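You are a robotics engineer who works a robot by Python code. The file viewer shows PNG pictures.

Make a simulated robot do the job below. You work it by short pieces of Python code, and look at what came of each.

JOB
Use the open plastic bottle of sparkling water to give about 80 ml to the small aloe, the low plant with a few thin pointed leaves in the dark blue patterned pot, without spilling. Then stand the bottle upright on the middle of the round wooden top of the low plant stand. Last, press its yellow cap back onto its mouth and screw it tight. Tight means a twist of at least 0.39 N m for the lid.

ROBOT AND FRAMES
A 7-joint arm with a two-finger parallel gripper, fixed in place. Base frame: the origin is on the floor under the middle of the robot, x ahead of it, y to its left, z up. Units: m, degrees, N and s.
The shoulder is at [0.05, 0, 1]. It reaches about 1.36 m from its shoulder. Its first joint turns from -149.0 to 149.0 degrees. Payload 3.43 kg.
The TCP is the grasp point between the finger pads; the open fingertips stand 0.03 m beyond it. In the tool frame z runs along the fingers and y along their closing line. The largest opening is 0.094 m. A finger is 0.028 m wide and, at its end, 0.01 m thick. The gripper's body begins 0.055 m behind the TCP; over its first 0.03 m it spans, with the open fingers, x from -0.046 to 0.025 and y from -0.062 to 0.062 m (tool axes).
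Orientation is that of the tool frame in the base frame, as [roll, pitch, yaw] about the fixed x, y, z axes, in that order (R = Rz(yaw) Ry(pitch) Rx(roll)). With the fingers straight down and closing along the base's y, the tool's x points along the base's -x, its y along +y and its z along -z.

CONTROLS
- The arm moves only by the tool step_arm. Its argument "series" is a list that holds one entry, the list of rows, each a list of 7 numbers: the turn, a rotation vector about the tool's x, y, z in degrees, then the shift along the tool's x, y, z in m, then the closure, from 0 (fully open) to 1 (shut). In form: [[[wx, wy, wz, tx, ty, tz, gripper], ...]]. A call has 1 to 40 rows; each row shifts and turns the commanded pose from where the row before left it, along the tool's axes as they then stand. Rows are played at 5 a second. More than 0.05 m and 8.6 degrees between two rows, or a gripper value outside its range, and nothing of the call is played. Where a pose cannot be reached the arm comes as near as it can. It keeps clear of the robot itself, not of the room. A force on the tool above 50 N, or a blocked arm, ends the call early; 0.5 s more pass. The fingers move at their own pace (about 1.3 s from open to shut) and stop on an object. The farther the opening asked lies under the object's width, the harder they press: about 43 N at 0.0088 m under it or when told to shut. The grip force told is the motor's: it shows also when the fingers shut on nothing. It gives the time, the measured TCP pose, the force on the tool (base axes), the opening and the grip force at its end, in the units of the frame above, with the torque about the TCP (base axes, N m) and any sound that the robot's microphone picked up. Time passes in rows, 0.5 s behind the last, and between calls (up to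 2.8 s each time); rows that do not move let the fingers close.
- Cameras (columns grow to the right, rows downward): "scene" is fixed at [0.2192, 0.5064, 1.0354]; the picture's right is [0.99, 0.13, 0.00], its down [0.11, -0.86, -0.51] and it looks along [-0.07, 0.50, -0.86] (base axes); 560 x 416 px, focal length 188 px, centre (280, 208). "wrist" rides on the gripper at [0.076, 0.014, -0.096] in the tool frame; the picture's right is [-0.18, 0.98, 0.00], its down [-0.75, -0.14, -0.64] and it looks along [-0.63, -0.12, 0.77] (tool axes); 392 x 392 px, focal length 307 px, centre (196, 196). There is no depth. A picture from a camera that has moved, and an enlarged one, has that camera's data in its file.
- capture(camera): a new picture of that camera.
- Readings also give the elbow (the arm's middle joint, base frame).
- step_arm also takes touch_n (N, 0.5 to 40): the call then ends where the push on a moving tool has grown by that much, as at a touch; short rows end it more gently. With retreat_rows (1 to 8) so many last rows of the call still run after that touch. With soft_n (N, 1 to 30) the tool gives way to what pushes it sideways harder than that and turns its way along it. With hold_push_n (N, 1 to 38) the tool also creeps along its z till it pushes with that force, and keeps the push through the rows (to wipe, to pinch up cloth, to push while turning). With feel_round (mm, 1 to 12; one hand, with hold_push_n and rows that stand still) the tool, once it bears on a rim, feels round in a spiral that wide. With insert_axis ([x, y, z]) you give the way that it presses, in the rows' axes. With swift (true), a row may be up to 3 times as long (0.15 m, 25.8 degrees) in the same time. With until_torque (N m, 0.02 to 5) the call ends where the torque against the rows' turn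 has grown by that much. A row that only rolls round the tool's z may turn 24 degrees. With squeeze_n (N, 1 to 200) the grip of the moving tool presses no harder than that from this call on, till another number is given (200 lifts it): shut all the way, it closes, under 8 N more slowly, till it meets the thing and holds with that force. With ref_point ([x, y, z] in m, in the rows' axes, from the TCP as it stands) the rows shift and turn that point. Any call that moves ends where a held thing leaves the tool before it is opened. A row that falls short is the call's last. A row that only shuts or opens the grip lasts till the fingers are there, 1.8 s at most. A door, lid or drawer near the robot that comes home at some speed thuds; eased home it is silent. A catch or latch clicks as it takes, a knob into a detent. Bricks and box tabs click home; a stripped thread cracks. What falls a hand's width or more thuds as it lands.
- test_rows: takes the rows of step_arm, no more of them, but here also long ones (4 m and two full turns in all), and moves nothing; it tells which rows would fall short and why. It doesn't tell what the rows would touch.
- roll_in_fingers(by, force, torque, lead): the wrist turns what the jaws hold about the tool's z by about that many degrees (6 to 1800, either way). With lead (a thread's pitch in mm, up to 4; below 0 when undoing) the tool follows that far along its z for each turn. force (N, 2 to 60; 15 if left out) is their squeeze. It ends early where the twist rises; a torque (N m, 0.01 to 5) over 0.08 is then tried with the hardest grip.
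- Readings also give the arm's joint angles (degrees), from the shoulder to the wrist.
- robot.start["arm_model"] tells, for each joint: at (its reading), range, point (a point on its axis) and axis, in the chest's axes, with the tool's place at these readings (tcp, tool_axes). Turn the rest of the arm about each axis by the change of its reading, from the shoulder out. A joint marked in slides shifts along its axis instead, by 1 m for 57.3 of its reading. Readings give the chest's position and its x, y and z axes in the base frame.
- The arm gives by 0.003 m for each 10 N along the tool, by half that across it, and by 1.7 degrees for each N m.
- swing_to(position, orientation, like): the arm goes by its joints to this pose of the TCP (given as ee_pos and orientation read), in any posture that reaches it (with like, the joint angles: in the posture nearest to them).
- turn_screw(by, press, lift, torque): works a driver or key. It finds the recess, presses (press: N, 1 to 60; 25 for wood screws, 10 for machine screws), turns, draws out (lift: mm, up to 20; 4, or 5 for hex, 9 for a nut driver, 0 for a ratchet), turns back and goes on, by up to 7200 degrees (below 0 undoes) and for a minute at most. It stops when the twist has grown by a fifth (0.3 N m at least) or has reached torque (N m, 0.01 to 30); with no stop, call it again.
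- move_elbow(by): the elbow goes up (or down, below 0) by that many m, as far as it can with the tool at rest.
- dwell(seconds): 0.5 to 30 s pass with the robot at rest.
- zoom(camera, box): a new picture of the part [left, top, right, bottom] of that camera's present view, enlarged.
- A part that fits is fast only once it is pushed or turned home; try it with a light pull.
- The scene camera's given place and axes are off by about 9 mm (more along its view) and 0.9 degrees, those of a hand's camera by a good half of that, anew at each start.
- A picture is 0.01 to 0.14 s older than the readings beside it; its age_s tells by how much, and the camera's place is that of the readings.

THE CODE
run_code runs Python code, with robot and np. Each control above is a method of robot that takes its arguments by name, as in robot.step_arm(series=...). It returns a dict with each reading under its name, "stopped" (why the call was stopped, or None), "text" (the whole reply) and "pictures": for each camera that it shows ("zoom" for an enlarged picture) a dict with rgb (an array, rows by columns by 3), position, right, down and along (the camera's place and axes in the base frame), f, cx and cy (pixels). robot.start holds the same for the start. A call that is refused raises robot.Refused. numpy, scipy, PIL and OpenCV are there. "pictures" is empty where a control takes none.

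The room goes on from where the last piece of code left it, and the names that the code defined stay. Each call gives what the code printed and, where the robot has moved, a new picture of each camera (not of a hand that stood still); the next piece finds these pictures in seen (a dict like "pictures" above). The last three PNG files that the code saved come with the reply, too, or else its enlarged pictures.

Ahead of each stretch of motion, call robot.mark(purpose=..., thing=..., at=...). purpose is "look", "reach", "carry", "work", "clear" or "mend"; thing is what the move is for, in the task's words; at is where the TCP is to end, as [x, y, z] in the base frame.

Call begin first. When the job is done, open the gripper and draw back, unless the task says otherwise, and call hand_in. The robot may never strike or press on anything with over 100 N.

Request:
begin()

```text
The code runs in /workdir/runs/start0.
time_s: 0.0
ee_pos: [0.0018, 0.7316, 0.6532]
orientation: [-180.0, 0.0, -179.9]
force: [0.0, -0.5, 0.2]
ft_torque: [0.04, -0.03, 0.0]
opening: 0.0938
grip_force: 0.0
joint angles: [-93.9, 78.7, 7.0, 7.1, 0.0, -78.7, 93.9]
elbow: [0.0059, 0.6337, 0.8715]
chest position: [0.0003, -0.0, 1.0014]
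chest axes: [[1.0, 0.0, 0.0], [0.0, 1.0, 0.0], [0.0, 0.0, 1.0]]
at 0 s; pictures: scene, wrist
```

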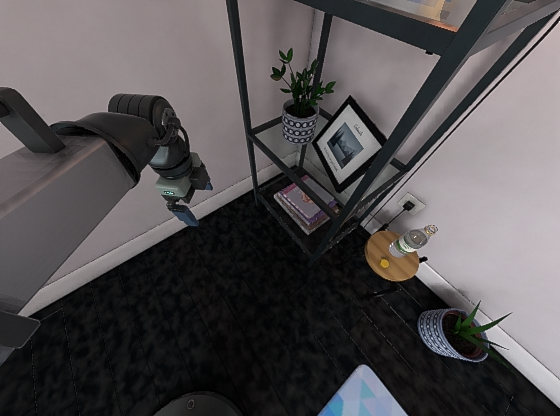

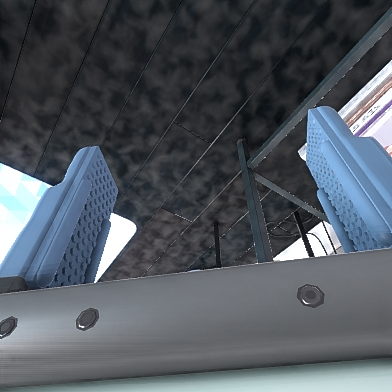

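```python
print(robot.start.keys())
print(robot.start['arm_model'])
for k,p in robot.start['pictures'].items():
    print(k,{a:b for a,b in p.items() if a!='rgb'})
from PIL import Image
z=robot.zoom(camera='scene',box=[350,205,450,295]); Image.fromarray(z['pictures']['zoom']['rgb']).save('a.png')
print({a:b for a,b in z['pictures']['zoom'].items() if a!='rgb'}, z['pictures']['zoom']['rgb'].shape)
z2=robot.zoom(camera='scene',box=[405,285,525,385]); Image.fromarray(z2['pictures']['zoom']['rgb']).save('b.png')
z3=robot.zoom(camera='scene',box=[300,150,560,416]); Image.fromarray(z3['pictures']['zoom']['rgb']).save('c.png')
print(z['text'])
```

```text
dict_keys(['stopped', 'text', 'time_s', 'ee_pos', 'orientation', 'force', 'ft_torque', 'opening', 'grip_force', 'joint angles', 'elbow', 'chest position', 'chest axes', 'pictures', 'arm_model'])
{'at': [-93.86, 78.66, 7.02, 7.13, 0.0, -78.65, 93.86], 'range': [[-147.0, 147.0], [38.0, 138.0], [0.0, 19.0], [0.0, 19.0], [-164.0, 164.0], [-115.0, 115.0], [-172.0, 172.0]], 'point': [[0.05, 0.0, -0.13], [0.05, 0.0, 0.0], [0.0169, 0.4916, -0.0988], [0.0073, 0.6329, -0.1272], [0.0073, 0.6329, -0.1272], [0.0007, 0.7308, -0.1469], [0.0007, 0.7308, -0.2119]], 'axis': [[0.0, 0.0, -1.0], [0.9977, 0.0673, 0.0], [-0.0659, 0.9783, -0.1967], [-0.0659, 0.9783, -0.1967], [-0.0659, 0.9783, -0.1967], [0.9977, 0.0673, 0.0001], [0.0, 0.0001, -1.0]], 'slides': [False, False, True, True, False, False, False], 'tcp': [0.0007, 0.7308, -0.3469], 'tool_axes': [[-1.0, 0.0001, 0.0], [0.0001, 1.0, 0.0001], [0.0, 0.0001, -1.0]]}
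scene {'position': array([0.2192, 0.5064, 1.0354]), 'right': array([0.9913, 0.1313, 0.    ]), 'down': array([ 0.1133, -0.8555, -0.5053]), 'along': array([-0.0664,  0.501 , -0.8629]), 'f': 187.7, 'cx': 280.0, 'cy': 208.0, 'age_s': 0.02}
wrist {'position': array([-0.0763,  0.7453,  0.748 ]), 'right': array([ 1.833e-01,  9.831e-01, -9.000e-04]), 'down': array([ 0.7545, -0.1401,  0.6412]), 'along': array([ 0.6303, -0.1182, -0.7674]), 'f': 307.3, 'cx': 196.0, 'cy': 196.0, 'age_s': 0.041}
{'position': array([0.2192, 0.5064, 1.0354]), 'right': array([0.9913, 0.1313, 0.    ]), 'down': array([ 0.1133, -0.8555, -0.5053]), 'along': array([-0.0664,  0.501 , -0.8629]), 'f': 867.4, 'cx': -274.7, 'cy': 13.9, 'age_s': 0.02} (416, 560, 3)
4.62 times; it has an f, cx and cy of its own
at 0 s; pictures: a.png, b.png, c.png
```

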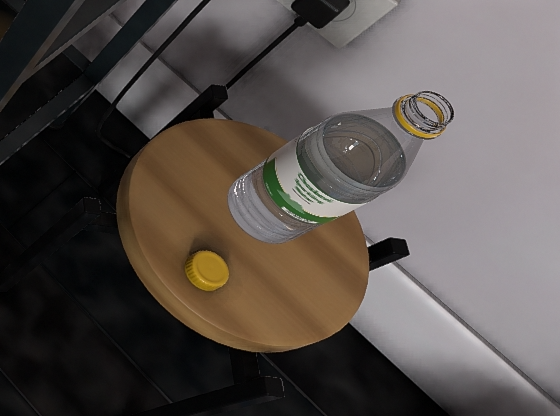

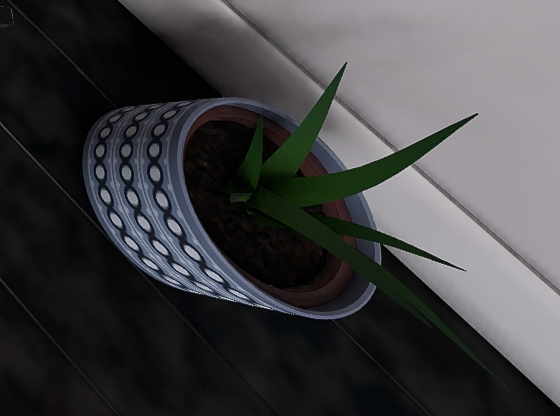

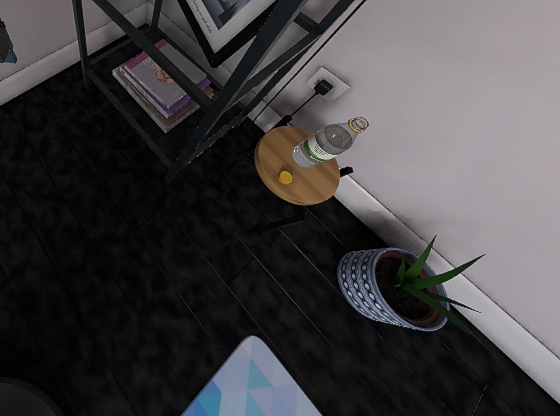

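```python
import cv2
from scipy.spatial.transform import Rotation as Rot
from scipy.optimize import least_squares
def ray(p,u,v):
    d=np.array(p['along'])+np.array(p['right'])*(u-p['cx'])/p['f']+np.array(p['down'])*(v-p['cy'])/p['f']
    return d/np.linalg.norm(d)
def onz(p,u,v,z):
    d=ray(p,u,v);o=np.array(p['position']);return o+d*(z-o[2])/d[2]
def proj(p,X):
    X=np.atleast_2d(X)-np.array(p['position'])
    a=X@np.array(p['along']);return np.stack([p['cx']+p['f']*(X@np.array(p['right']))/a,p['cy']+p['f']*(X@np.array(p['down']))/a],1)
def zm(cam,box,name=None,gain=1.0,gamma=1.0,scale=1):
    p=robot.zoom(camera=cam,box=box)['pictures']['zoom']
    if name: sv(p,name,gamma,scale)
    return p
def sv(p,name,gamma=1.0,scale=1,grid=False):
    im=(255*(p['rgb']/255.)**gamma).astype(np.uint8)
    if scale!=1: im=cv2.resize(im,None,fx=scale,fy=scale,interpolation=cv2.INTER_CUBIC)
    Image.fromarray(im).save(name)
S0=robot.start['pictures']['scene'];W0=robot.start['pictures']['wrist']
A=zm('scene',[340,200,460,320],'a.png',gamma=0.5,scale=2)
B=zm('scene',[380,215,450,270],'b.png',gamma=0.8,scale=2)
C=zm('wrist',[180,180,340,290],'c.png',gamma=0.6,scale=2)
for p in (A,B,C): print({a:b for a,b in p.items() if a!='rgb'},p['rgb'].shape)
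```

```text
{'position': array([0.2192, 0.5064, 1.0354]), 'right': array([0.9913, 0.1313, 0.    ]), 'down': array([ 0.1133, -0.8555, -0.5053]), 'along': array([-0.0664,  0.501 , -0.8629]), 'f': 650.6, 'cx': -136.0, 'cy': 27.7, 'age_s': 0.02} (416, 560, 3)
{'position': array([0.2192, 0.5064, 1.0354]), 'right': array([0.9913, 0.1313, 0.    ]), 'down': array([ 0.1133, -0.8555, -0.5053]), 'along': array([-0.0664,  0.501 , -0.8629]), 'f': 1419.4, 'cx': -741.1, 'cy': -52.9, 'age_s': 0.02} (416, 560, 3)
{'position': array([-0.0763,  0.7453,  0.748 ]), 'right': array([ 1.833e-01,  9.831e-01, -9.000e-04]), 'down': array([ 0.7545, -0.1401,  0.6412]), 'along': array([ 0.6303, -0.1182, -0.7674]), 'f': 752.9, 'cx': 39.2, 'cy': 100.4, 'age_s': 0.041} (392, 392, 3)
at 0 s; pictures: a.png, b.png, c.png
```

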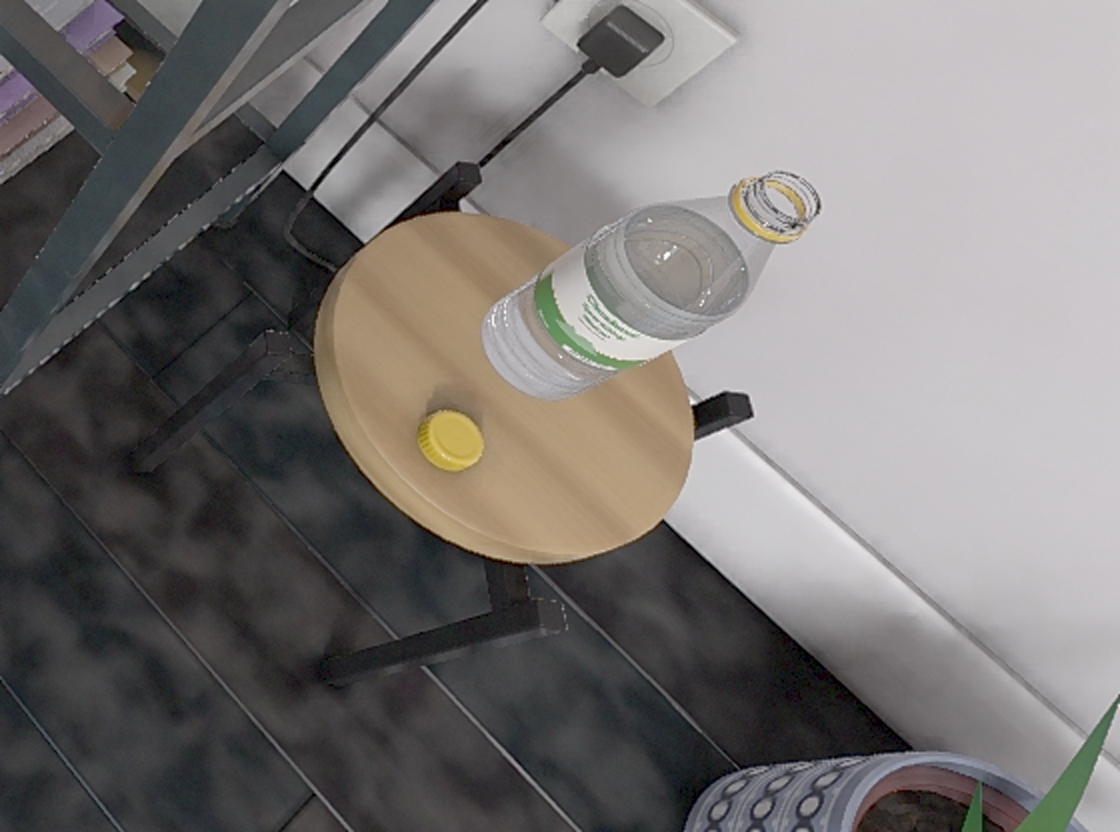

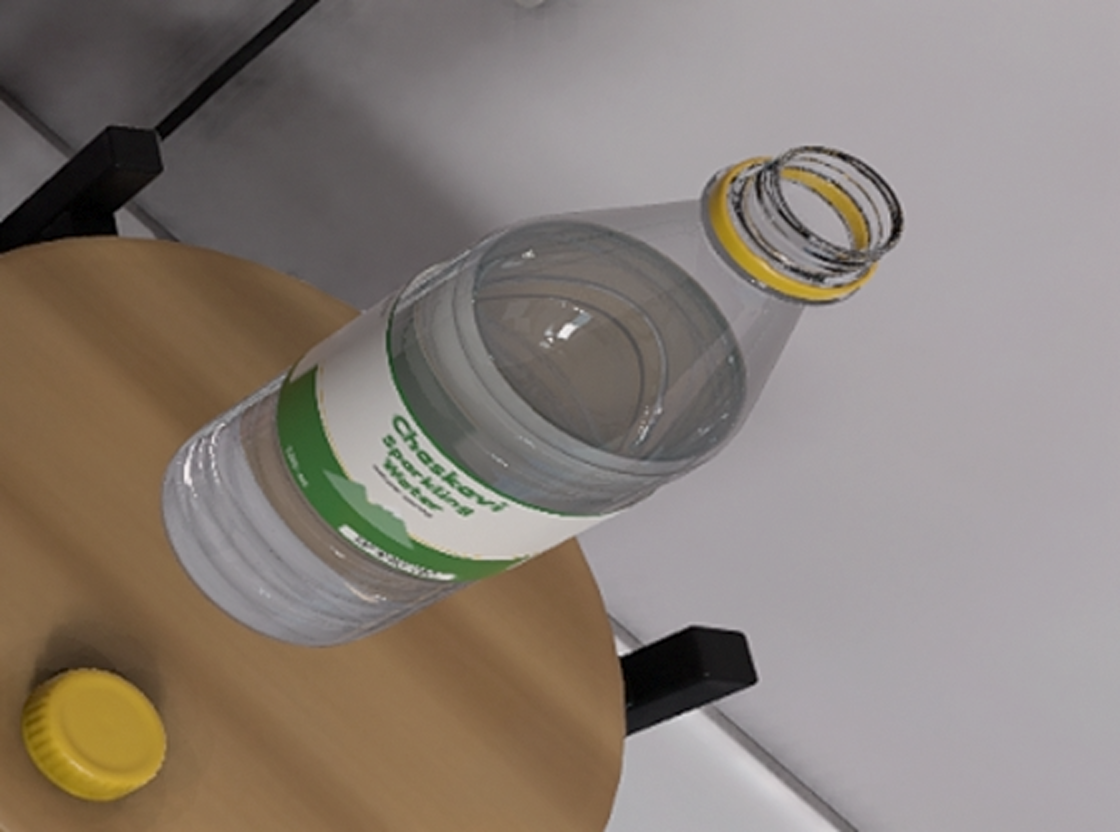

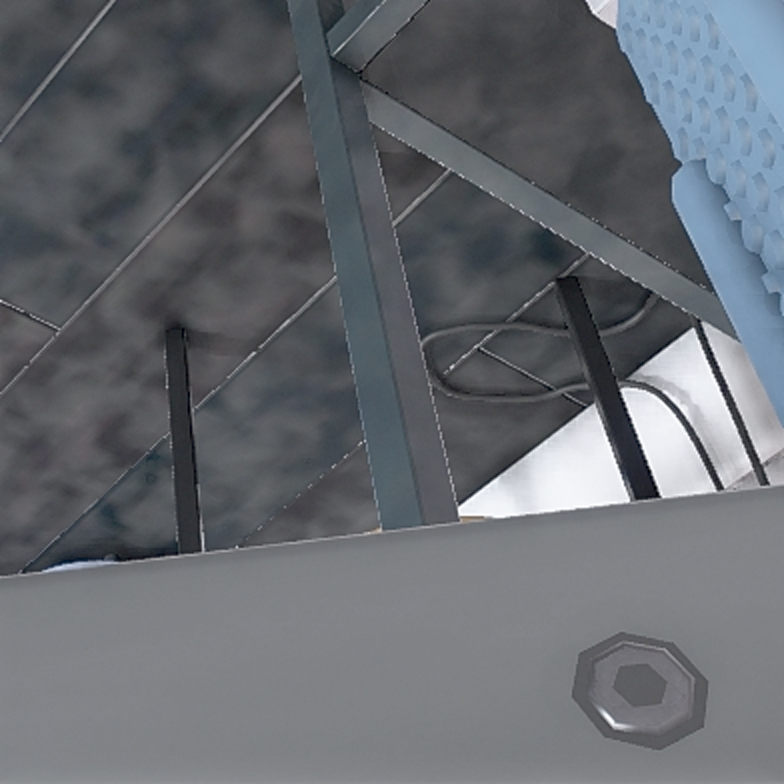

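```python
np.set_printoptions(precision=4,suppress=True)
f1=onz(A,143/2,463/2,0);f2=onz(A,333/2,670/2,0)
print('feet',f1,f2, 'wrist feet',onz(C,177/2,333/2,0),onz(C,568/2,283/2,0))
def vert(p,u,v,xy):
    d=ray(p,u,v);o=np.array(p['position'])
    t=(np.array(xy[:2])-o[:2])@d[:2]/(d[:2]@d[:2]);return o+t*d
t1=vert(A,283/2,345/2,f1);t2=vert(A,552/2,615/2,f2);print(t1,t2)
h=(t1[2]+t2[2])/2
tops=np.array([onz(A,u/2,v/2,h) for u,v in [(283,345),(552,615),(738,403),(468,172)]]);print(tops,tops.mean(0))
def circ(P):
    r=least_squares(lambda q:np.hypot(P[:,0]-q[0],P[:,1]-q[1])-q[2],[P[:,0].mean(),P[:,1].mean(),.05]);return r.x,np.std(r.fun)
rim=[(333,330),(345,272),(400,222),(450,211),(520,225),(672,355),(693,420),(688,470),(660,525),(600,553),(540,552),(470,528),(400,475),(352,405)]
for z in [0.2,0.22,0.24,0.26,0.28,0.3]:
    print(z,circ(np.array([onz(A,u/2,v/2,z) for u,v in rim])))
# wall base line
print('wall', [onz(A,u/2,v/2,0) for u,v in [(285,170),(665,522),(910,748)]])
```

```text
feet [0.5084 0.7851 0.    ] [0.6403 0.6549 0.    ] wrist feet [0.6689 0.6757 0.    ] [0.6701 0.9431 0.    ]
[0.5089 0.7847 0.2951] [0.6401 0.6556 0.2902]
[[0.5098 0.7856 0.2926]
 [0.6387 0.6551 0.2926]
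 [0.765  0.7851 0.2926]
 [0.6343 0.9145 0.2926]] [0.637  0.7851 0.2926]
0.2 (array([0.6911, 0.8217, 0.1121]), np.float64(0.0015641220851940957))
0.22 (array([0.6798, 0.8141, 0.1095]), np.float64(0.0015266760213876861))
0.24 (array([0.6685, 0.8066, 0.1068]), np.float64(0.0014892299575812598))
0.26 (array([0.6572, 0.799 , 0.1041]), np.float64(0.0014517838937748225))
0.28 (array([0.6459, 0.7915, 0.1014]), np.float64(0.0014143378299684172))
0.3 (array([0.6346, 0.7839, 0.0987]), np.float64(0.001376891766161982))
wall [array([0.639 , 1.0562, 0.    ]), array([0.9015, 0.7928, 0.    ]), array([1.0374, 0.6573, 0.    ])]
at 0 s; pictures: none, as the robot has not moved
```

```python
def tri(obs):
    M=np.zeros((3,3));b=np.zeros(3)
    for p,u,v in obs:
        d=ray(p,u,v);Q=np.eye(3)-np.outer(d,d);M+=Q;b+=Q@np.array(p['position'])
    X=np.linalg.solve(M,b)
    return X,[np.linalg.norm(np.cross(X-np.array(p['position']),ray(p,u,v))) for p,u,v in obs]
print('blue',tri([(S0,362,365),(W0,135,226)]))
print('post',tri([(S0,310,255),(W0,241,140)]))
print(onz(S0,256,205,0),onz(S0,365,228,0))
D=zm('scene',[405,285,525,385],'a.png',gamma=0.6,scale=2)
E=zm('scene',[280,330,440,416],'b.png',gamma=0.6,scale=1)
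sv(S0,'c.png',0.55,2)
```

```text
blue (array([0.5875, 0.3999, 0.0364]), [np.float64(0.018317212546833172), np.float64(0.018317212546833328)])
post (array([0.3307, 0.7953, 0.069 ]), [np.float64(0.012513453412076252), np.float64(0.012513453412076447)])
[-0.0169  1.1095  0.    ] [0.6649 1.0364 0.    ]
at 0 s; pictures: a.png, b.png, c.png
```

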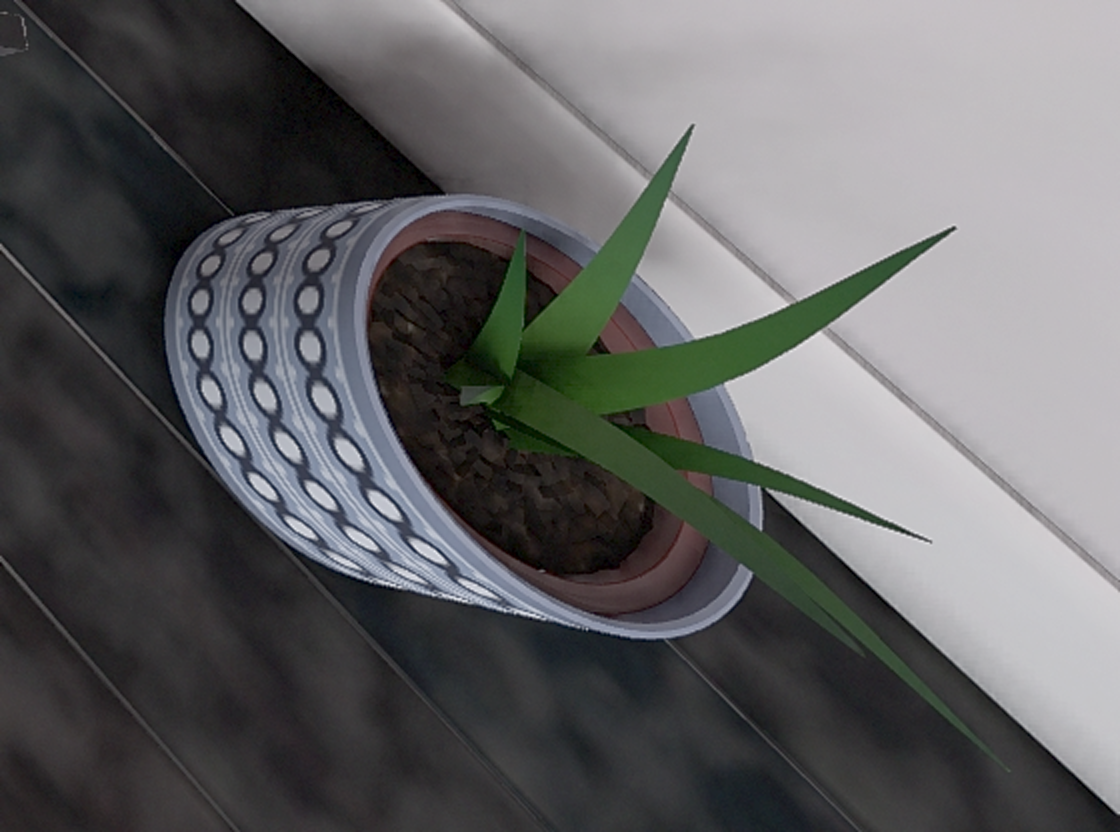

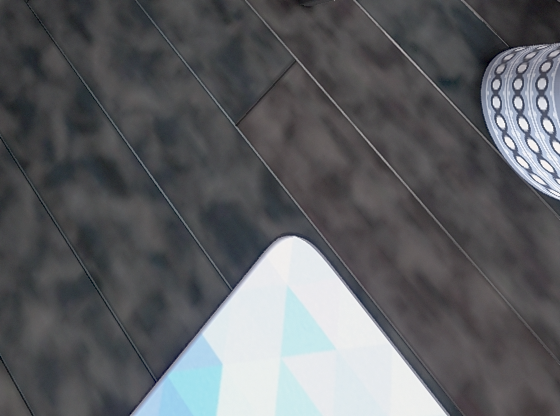

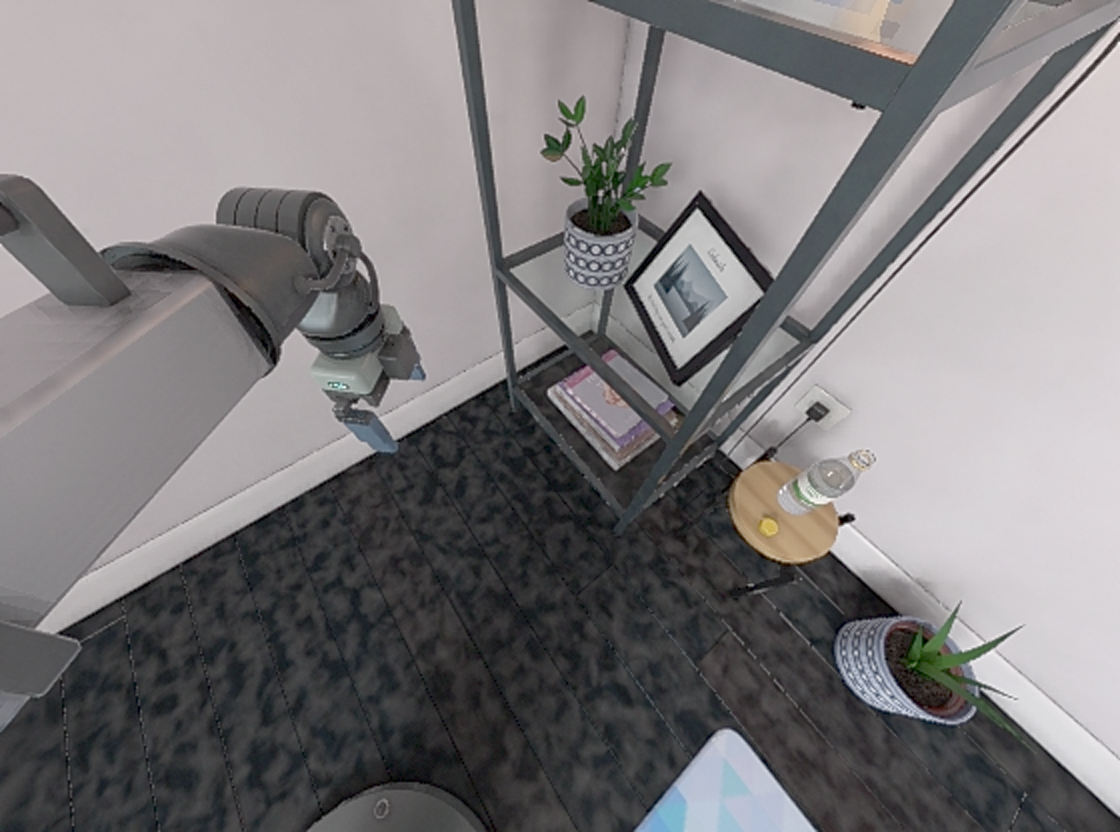

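```python
potrim=[(352,310),(365,250),(410,205),(465,195),(540,213),(660,297),(735,405),(763,500),(745,595),(700,632),(650,638),(560,610),(450,530),(385,440)]
potbase=[(200,238),(175,275),(165,325),(175,390),(205,455),(250,513),(300,555)]
cb=circ(np.array([onz(D,u/2,v/2,0.005) for u,v in potbase]));print('base',cb)
for z in [0.1,0.12,0.14,0.16,0.18]:
    print(z,circ(np.array([onz(D,u/2,v/2,z) for u,v in potrim])))
print('post',onz(S0,309,266,0),onz(W0,241,141,0))
# bottle
base=[(185,440),(165,480),(168,535),(205,595),(260,633),(320,646),(360,638)]
for z in (0.295,0.30):
    cb=circ(np.array([onz(B,u/2,v/2,z) for u,v in base]));print('bottle base',z,cb)
mouth=[(772,180),(785,155),(815,146),(860,160),(895,195),(904,225),(890,255),(860,263),(815,245),(782,212)]
water=[(473,285),(490,243),(550,221),(620,235),(700,285),(745,360),(735,420),(680,458),(610,452),(540,410),(490,345)]
for z in (0.46,0.48,0.5,0.52):
    print('mouth',z,circ(np.array([onz(B,u/2,v/2,z) for u,v in mouth])))
for z in (0.42,0.44,0.46):
    print('water',z,circ(np.array([onz(B,u/2,v/2,z) for u,v in water])))
print('cap',onz(B,103/2,725/2,0.305))
```

```text
base (array([0.9433, 0.5458, 0.0863]), np.float64(0.00015146464258584323))
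0.1 (array([0.9839, 0.5515, 0.0915]), np.float64(0.0011160547130791073))
0.12 (array([0.9675, 0.5505, 0.0895]), np.float64(0.0010921920935991049))
0.14 (array([0.9512, 0.5496, 0.0876]), np.float64(0.001068329474119122))
0.16 (array([0.9348, 0.5486, 0.0856]), np.float64(0.0010444668546391392))
0.18 (array([0.9185, 0.5476, 0.0836]), np.float64(0.0010206042351591459))
post [0.3429 0.7675 0.    ] [0.3663 0.7884 0.    ]
bottle base 0.295 (array([0.6555, 0.8028, 0.031 ]), np.float64(0.00020210494502087513))
bottle base 0.3 (array([0.6525, 0.8008, 0.0308]), np.float64(0.00020074010881732088))
mouth 0.46 (array([0.6933, 0.8293, 0.0137]), np.float64(0.0002599019928712254))
mouth 0.48 (array([0.6768, 0.8181, 0.0132]), np.float64(0.0002508682079260948))
mouth 0.5 (array([0.6603, 0.8069, 0.0128]), np.float64(0.0002418344229809857))
mouth 0.52 (array([0.6438, 0.7957, 0.0123]), np.float64(0.0002328006380358356))
water 0.42 (array([0.6646, 0.8099, 0.0291]), np.float64(0.000643904168223226))
water 0.44 (array([0.6501, 0.8   , 0.0282]), np.float64(0.0006229778059149937))
water 0.46 (array([0.6356, 0.7901, 0.0272]), np.float64(0.0006020514436067959))
cap [0.5952 0.7405 0.305 ]
at 0 s; pictures: none, as the robot has not moved
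```

```python
from scipy.spatial.transform import Slerp, RotationSpline
from scipy.interpolate import CubicSpline, PchipInterpolator
def Rof(r): return Rot.from_euler('xyz',r['orientation'],degrees=True)
def Rtool(az,pitch,roll=0):
    # fingers along azimuth az, 'pitch' below level, camera below; then turned about the level forward axis by roll
    R0=Rot.from_matrix(np.array([[0,0,1],[0,1,0],[-1,0,0]],float))
    return Rot.from_euler('z',az,degrees=True)*Rot.from_euler('x',roll,degrees=True)*Rot.from_euler('y',pitch,degrees=True)*R0
print(Rtool(0,90).as_matrix())
def rows_from(P,Rs,g):
    rows=[]
    for i in range(1,len(P)):
        w=(Rs[i-1].inv()*Rs[i]).as_rotvec(degrees=True);t=Rs[i-1].inv().apply(P[i]-P[i-1])
        gi=g[i-1] if hasattr(g,'__len__') else g
        rows.append([*map(float,w),*map(float,t),float(gi)])
    return rows
def path(wps,vmax=0.04,wmax=7,n=None,ease=True):
    P=np.array([w[0] for w in wps],float);Rs=Rot.concatenate([w[1] for w in wps])
    d=[max(np.linalg.norm(P[i+1]-P[i])/vmax,np.degrees((Rs[i].inv()*Rs[i+1]).magnitude())/wmax,1e-3) for i in range(len(P)-1)]
    s=np.r_[0,np.cumsum(d)]
    cs=PchipInterpolator(s,P) if len(P)>2 else (lambda u:P[0]+np.outer(u/s[-1],P[1]-P[0]))
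    rs=RotationSpline(s,Rs) if len(P)>2 else Slerp(s,Rs)
    N=n or int(np.ceil(s[-1]))+(3 if ease else 0)
    while True:
        k=np.arange(N)+0.5
        v=np.minimum(1,np.minimum(k,N-k)/2.5) if ease else np.ones(N)
        u=np.clip(np.r_[0,np.cumsum(v)]/v.sum()*s[-1],0,s[-1])
        PP=cs(u);RR=rs(u)
        if np.linalg.norm(np.diff(PP,axis=0),axis=1).max()<0.049 and np.degrees((RR[:-1].inv()*RR[1:]).magnitude()).max()<8.4: return PP,RR
        N+=1
def camat(P,R):
    m=R.as_matrix();m0=Rof(robot.start).as_matrix();T=m@m0.T
    return dict(position=np.array(P)+T@(W0['position']-np.array(robot.start['ee_pos'])),right=T@W0['right'],down=T@W0['down'],along=T@W0['along'],f=307.3,cx=196,cy=196)
pts=np.array([[.655,.803,.295],[.655,.803,.506],[.595,.74,.305],[.943,.548,.15],[.943,.548,.33],[.943,.46,.15]])
for P,az,pi in [((0.42,0.55,0.52),25,45),((0.42,0.55,0.52),22,50),((0.45,0.57,0.50),25,42)]:
    print(proj(camat(P,Rtool(az,pi)),pts).round(0).tolist())
cur=robot.start
PP,RR=path([(cur['ee_pos'],Rof(cur)),((0.42,0.55,0.52),Rtool(23,46))])
rows=rows_from(PP,RR,0);print(len(rows))
t=robot.test_rows(series=[rows]);print(t)
H=zm('scene',[140,130,240,235],'a.png',gamma=0.6,scale=1)
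```

```text
[[-1.  0.  0.]
 [ 0.  1.  0.]
 [-0.  0. -1.]]
[[293.0, 48.0], [318.0, 191.0], [280.0, 24.0], [100.0, 57.0], [109.0, 139.0], [55.0, 55.0]]
[[307.0, 68.0], [335.0, 209.0], [292.0, 44.0], [121.0, 83.0], [127.0, 160.0], [79.0, 82.0]]
[[296.0, 33.0], [322.0, 193.0], [282.0, 5.0], [85.0, 42.0], [96.0, 132.0], [35.0, 40.0]]
15
{'stopped': None, 'text': 'every row is in reach', 'every row is in reach': '', 'pictures': {}}
at 0 s; pictures: scene, wrist, a.png
```

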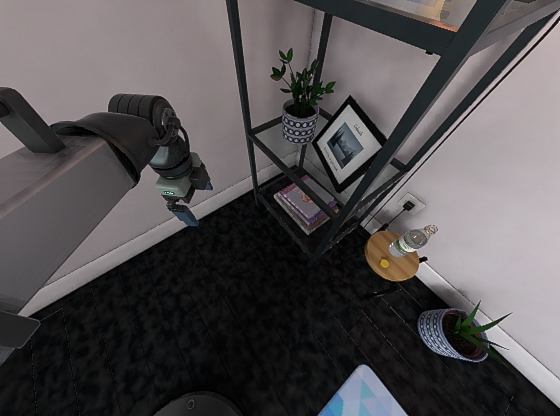

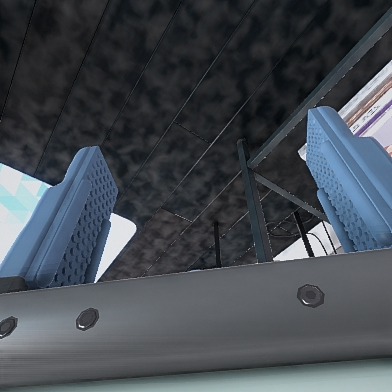

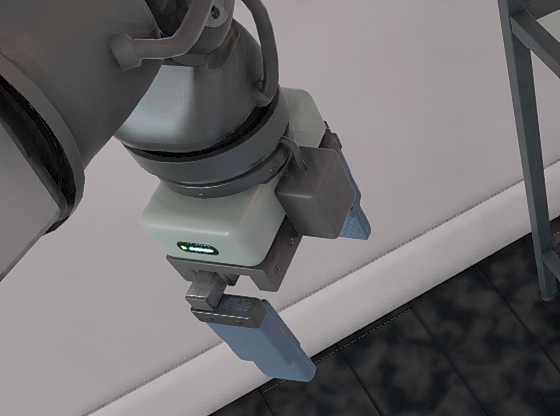

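```python
def show(r):
    print({k:r.get(k) for k in ('stopped','time_s','ee_pos','orientation','force','ft_torque','opening','grip_force','joint angles')})
robot.mark(purpose='reach',thing='bottle of sparkling water',at=[0.42,0.55,0.52])
PP,RR=path([(cur['ee_pos'],Rof(cur)),((0.42,0.55,0.52),Rtool(29,50))])
cur=robot.step_arm(series=[rows_from(PP,RR,0)]);print(cur['text'])
print(np.array(cur['ee_pos'])-PP[-1],(Rof(cur)*RR[-1].inv()).as_rotvec(degrees=True))
```

```text
time_s: 3.5
ee_pos: [0.4173, 0.5505, 0.5207]
orientation: [-179.8, 40.0, -151.2]
force: [-0.8, 0.3, 0.0]
ft_torque: [-0.01, 0.03, -0.04]
opening: 0.0938
grip_force: 0.0
joint angles: [-62.5, 59.4, 4.0, 4.1, -42.8, -32.0, 65.2]
elbow: [0.2646, 0.4124, 0.7275]
joints allow a turn about the tool's z of: [100.0, -230.0]
chest position: [0.0003, -0.0, 1.0014]
chest axes: [[1.0, 0.0, 0.0], [0.0, 1.0, 0.0], [0.0, 0.0, 1.0]]
[-0.0027  0.0005  0.0007] [-0.1341 -0.074  -0.3286]
at 4 s; pictures: scene, wrist
```

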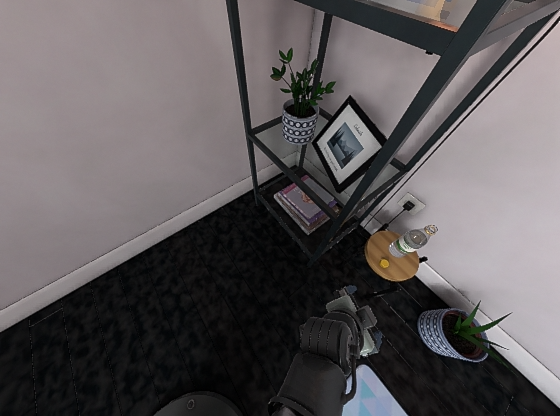

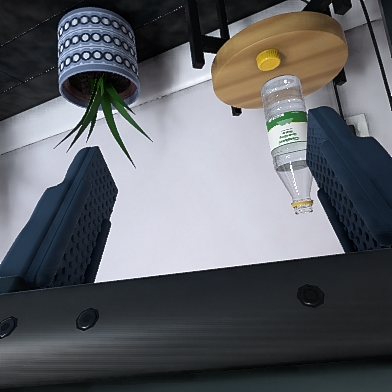

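```python
W1=seen['wrist'];print({a:b for a,b in W1.items() if a!='rgb'}); r1=cur
F=zm('wrist',[200,0,360,160],'a.png',gamma=0.7,scale=3)
G=zm('wrist',[220,65,375,220],'b.png',gamma=1.0,scale=3)
Hh=zm('wrist',[20,0,195,175],'c.png',gamma=0.6,scale=3)
```

```text
{'position': array([0.3039, 0.5048, 0.5444]), 'right': array([-0.3487,  0.9302,  0.115 ]), 'down': array([ 0.2107, -0.0417,  0.9766]), 'along': array([ 0.9132,  0.3648, -0.1814]), 'f': 307.3, 'cx': 196.0, 'cy': 196.0, 'age_s': 0.025}
at 4 s; pictures: a.png, b.png, c.png
```

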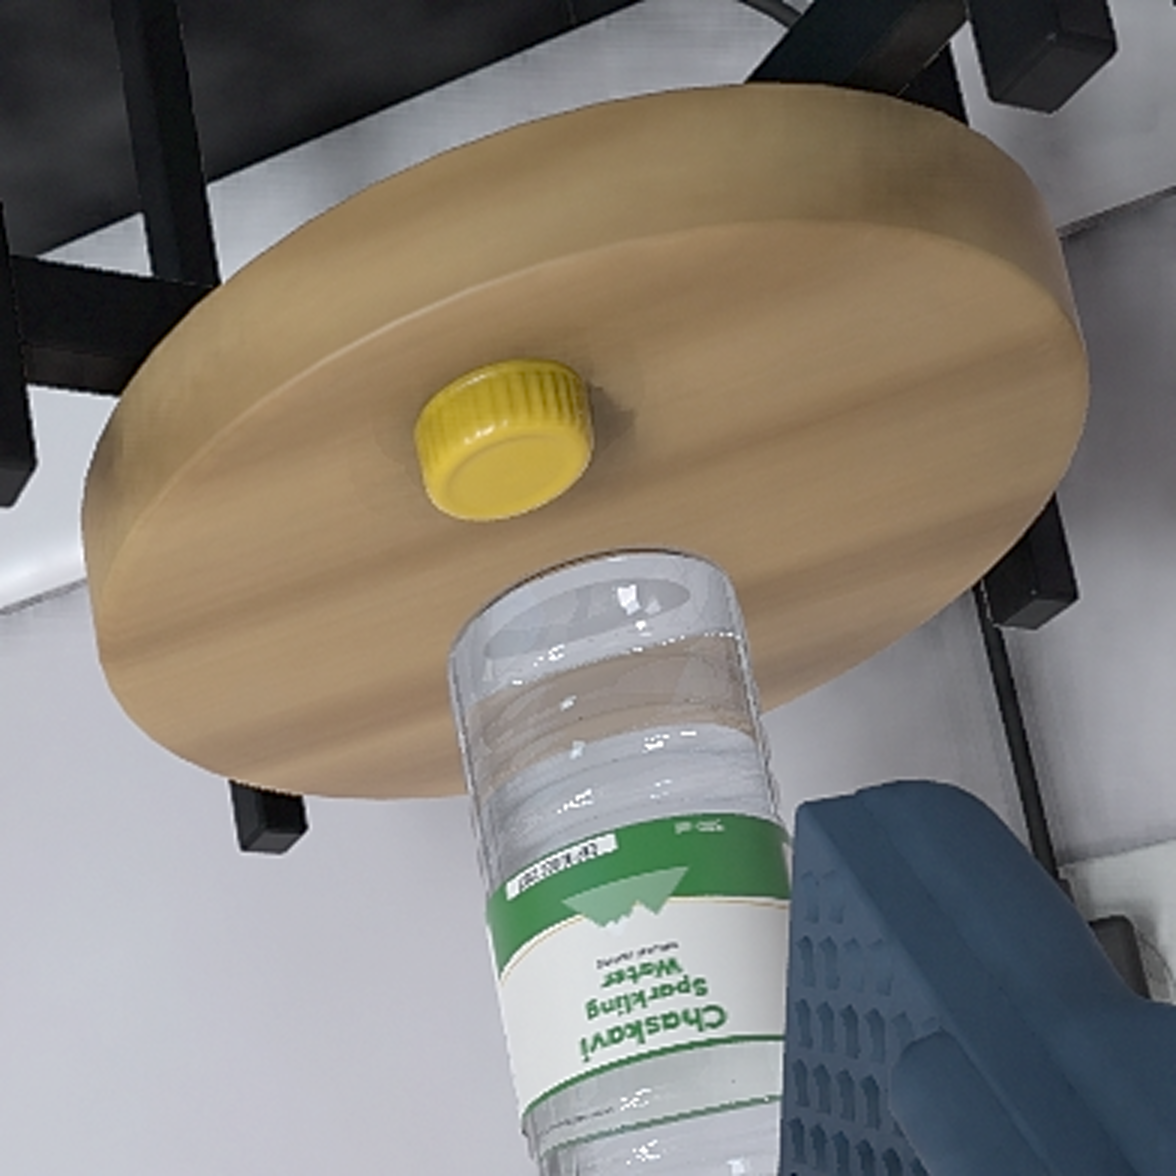

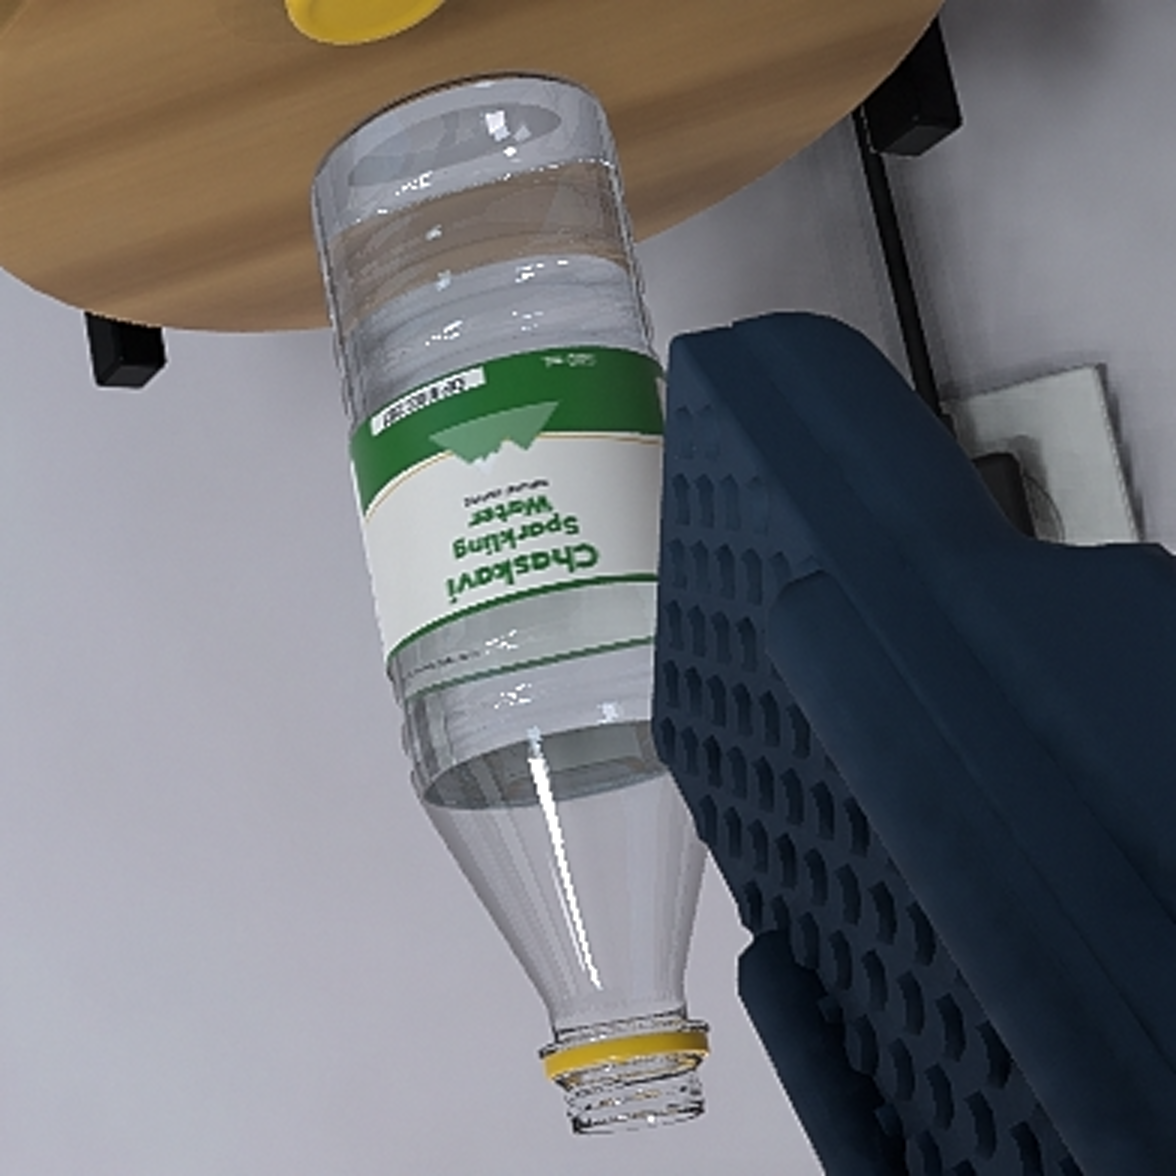

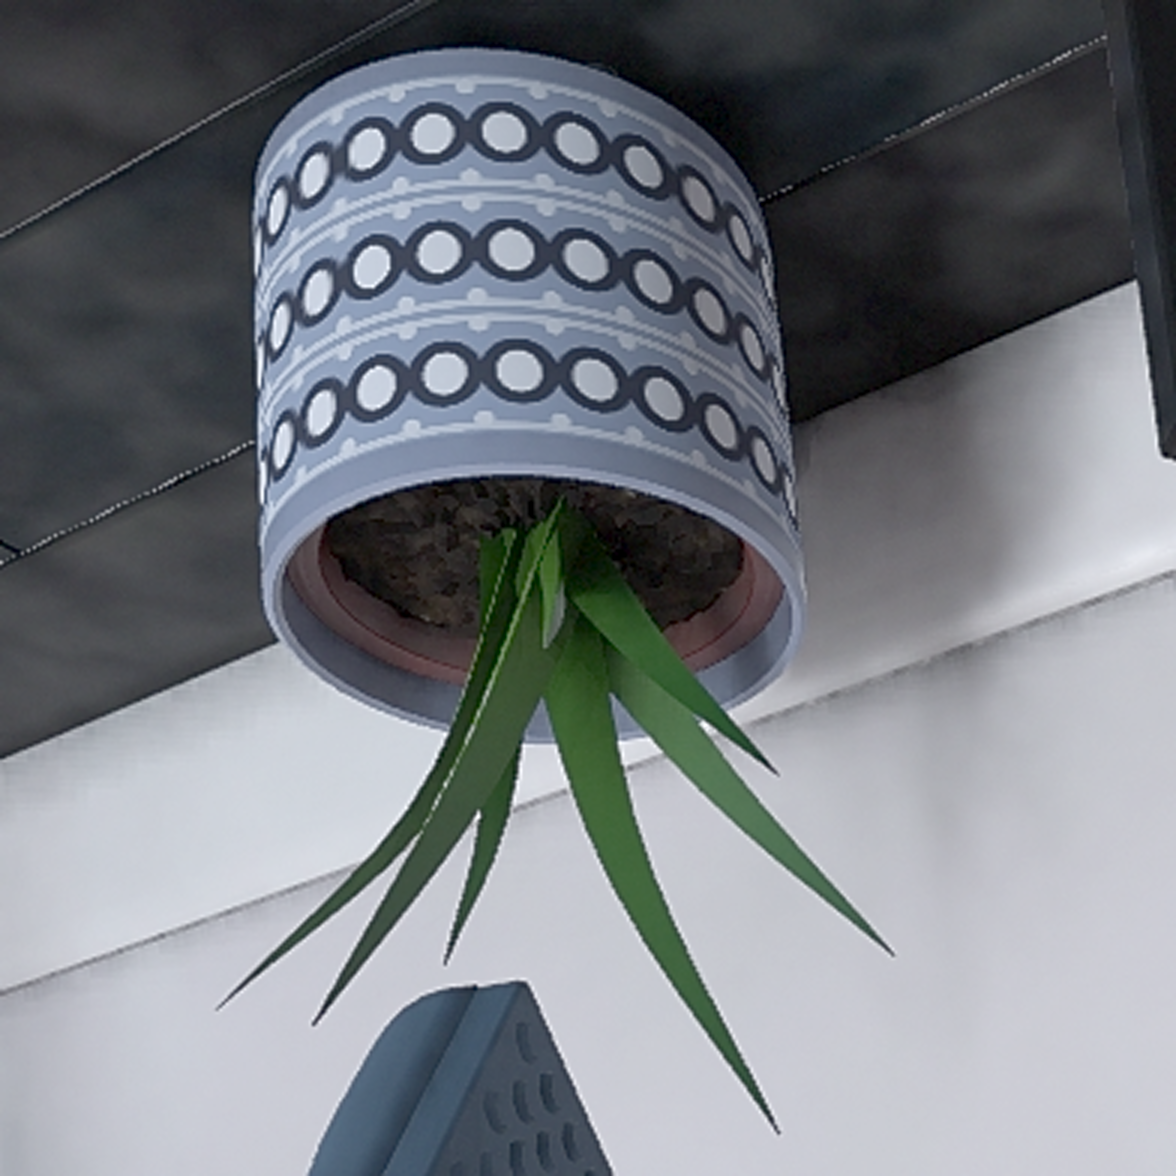

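```python
FL=zm('wrist',[50,135,140,225],'a.png',gamma=0.55,scale=2)
FR=zm('wrist',[280,95,370,185],'b.png',gamma=0.55,scale=2)
SG=zm('scene',[310,275,400,365],'c.png',gamma=0.55,scale=2)
```

```text
at 4 s; pictures: a.png, b.png, c.png
```

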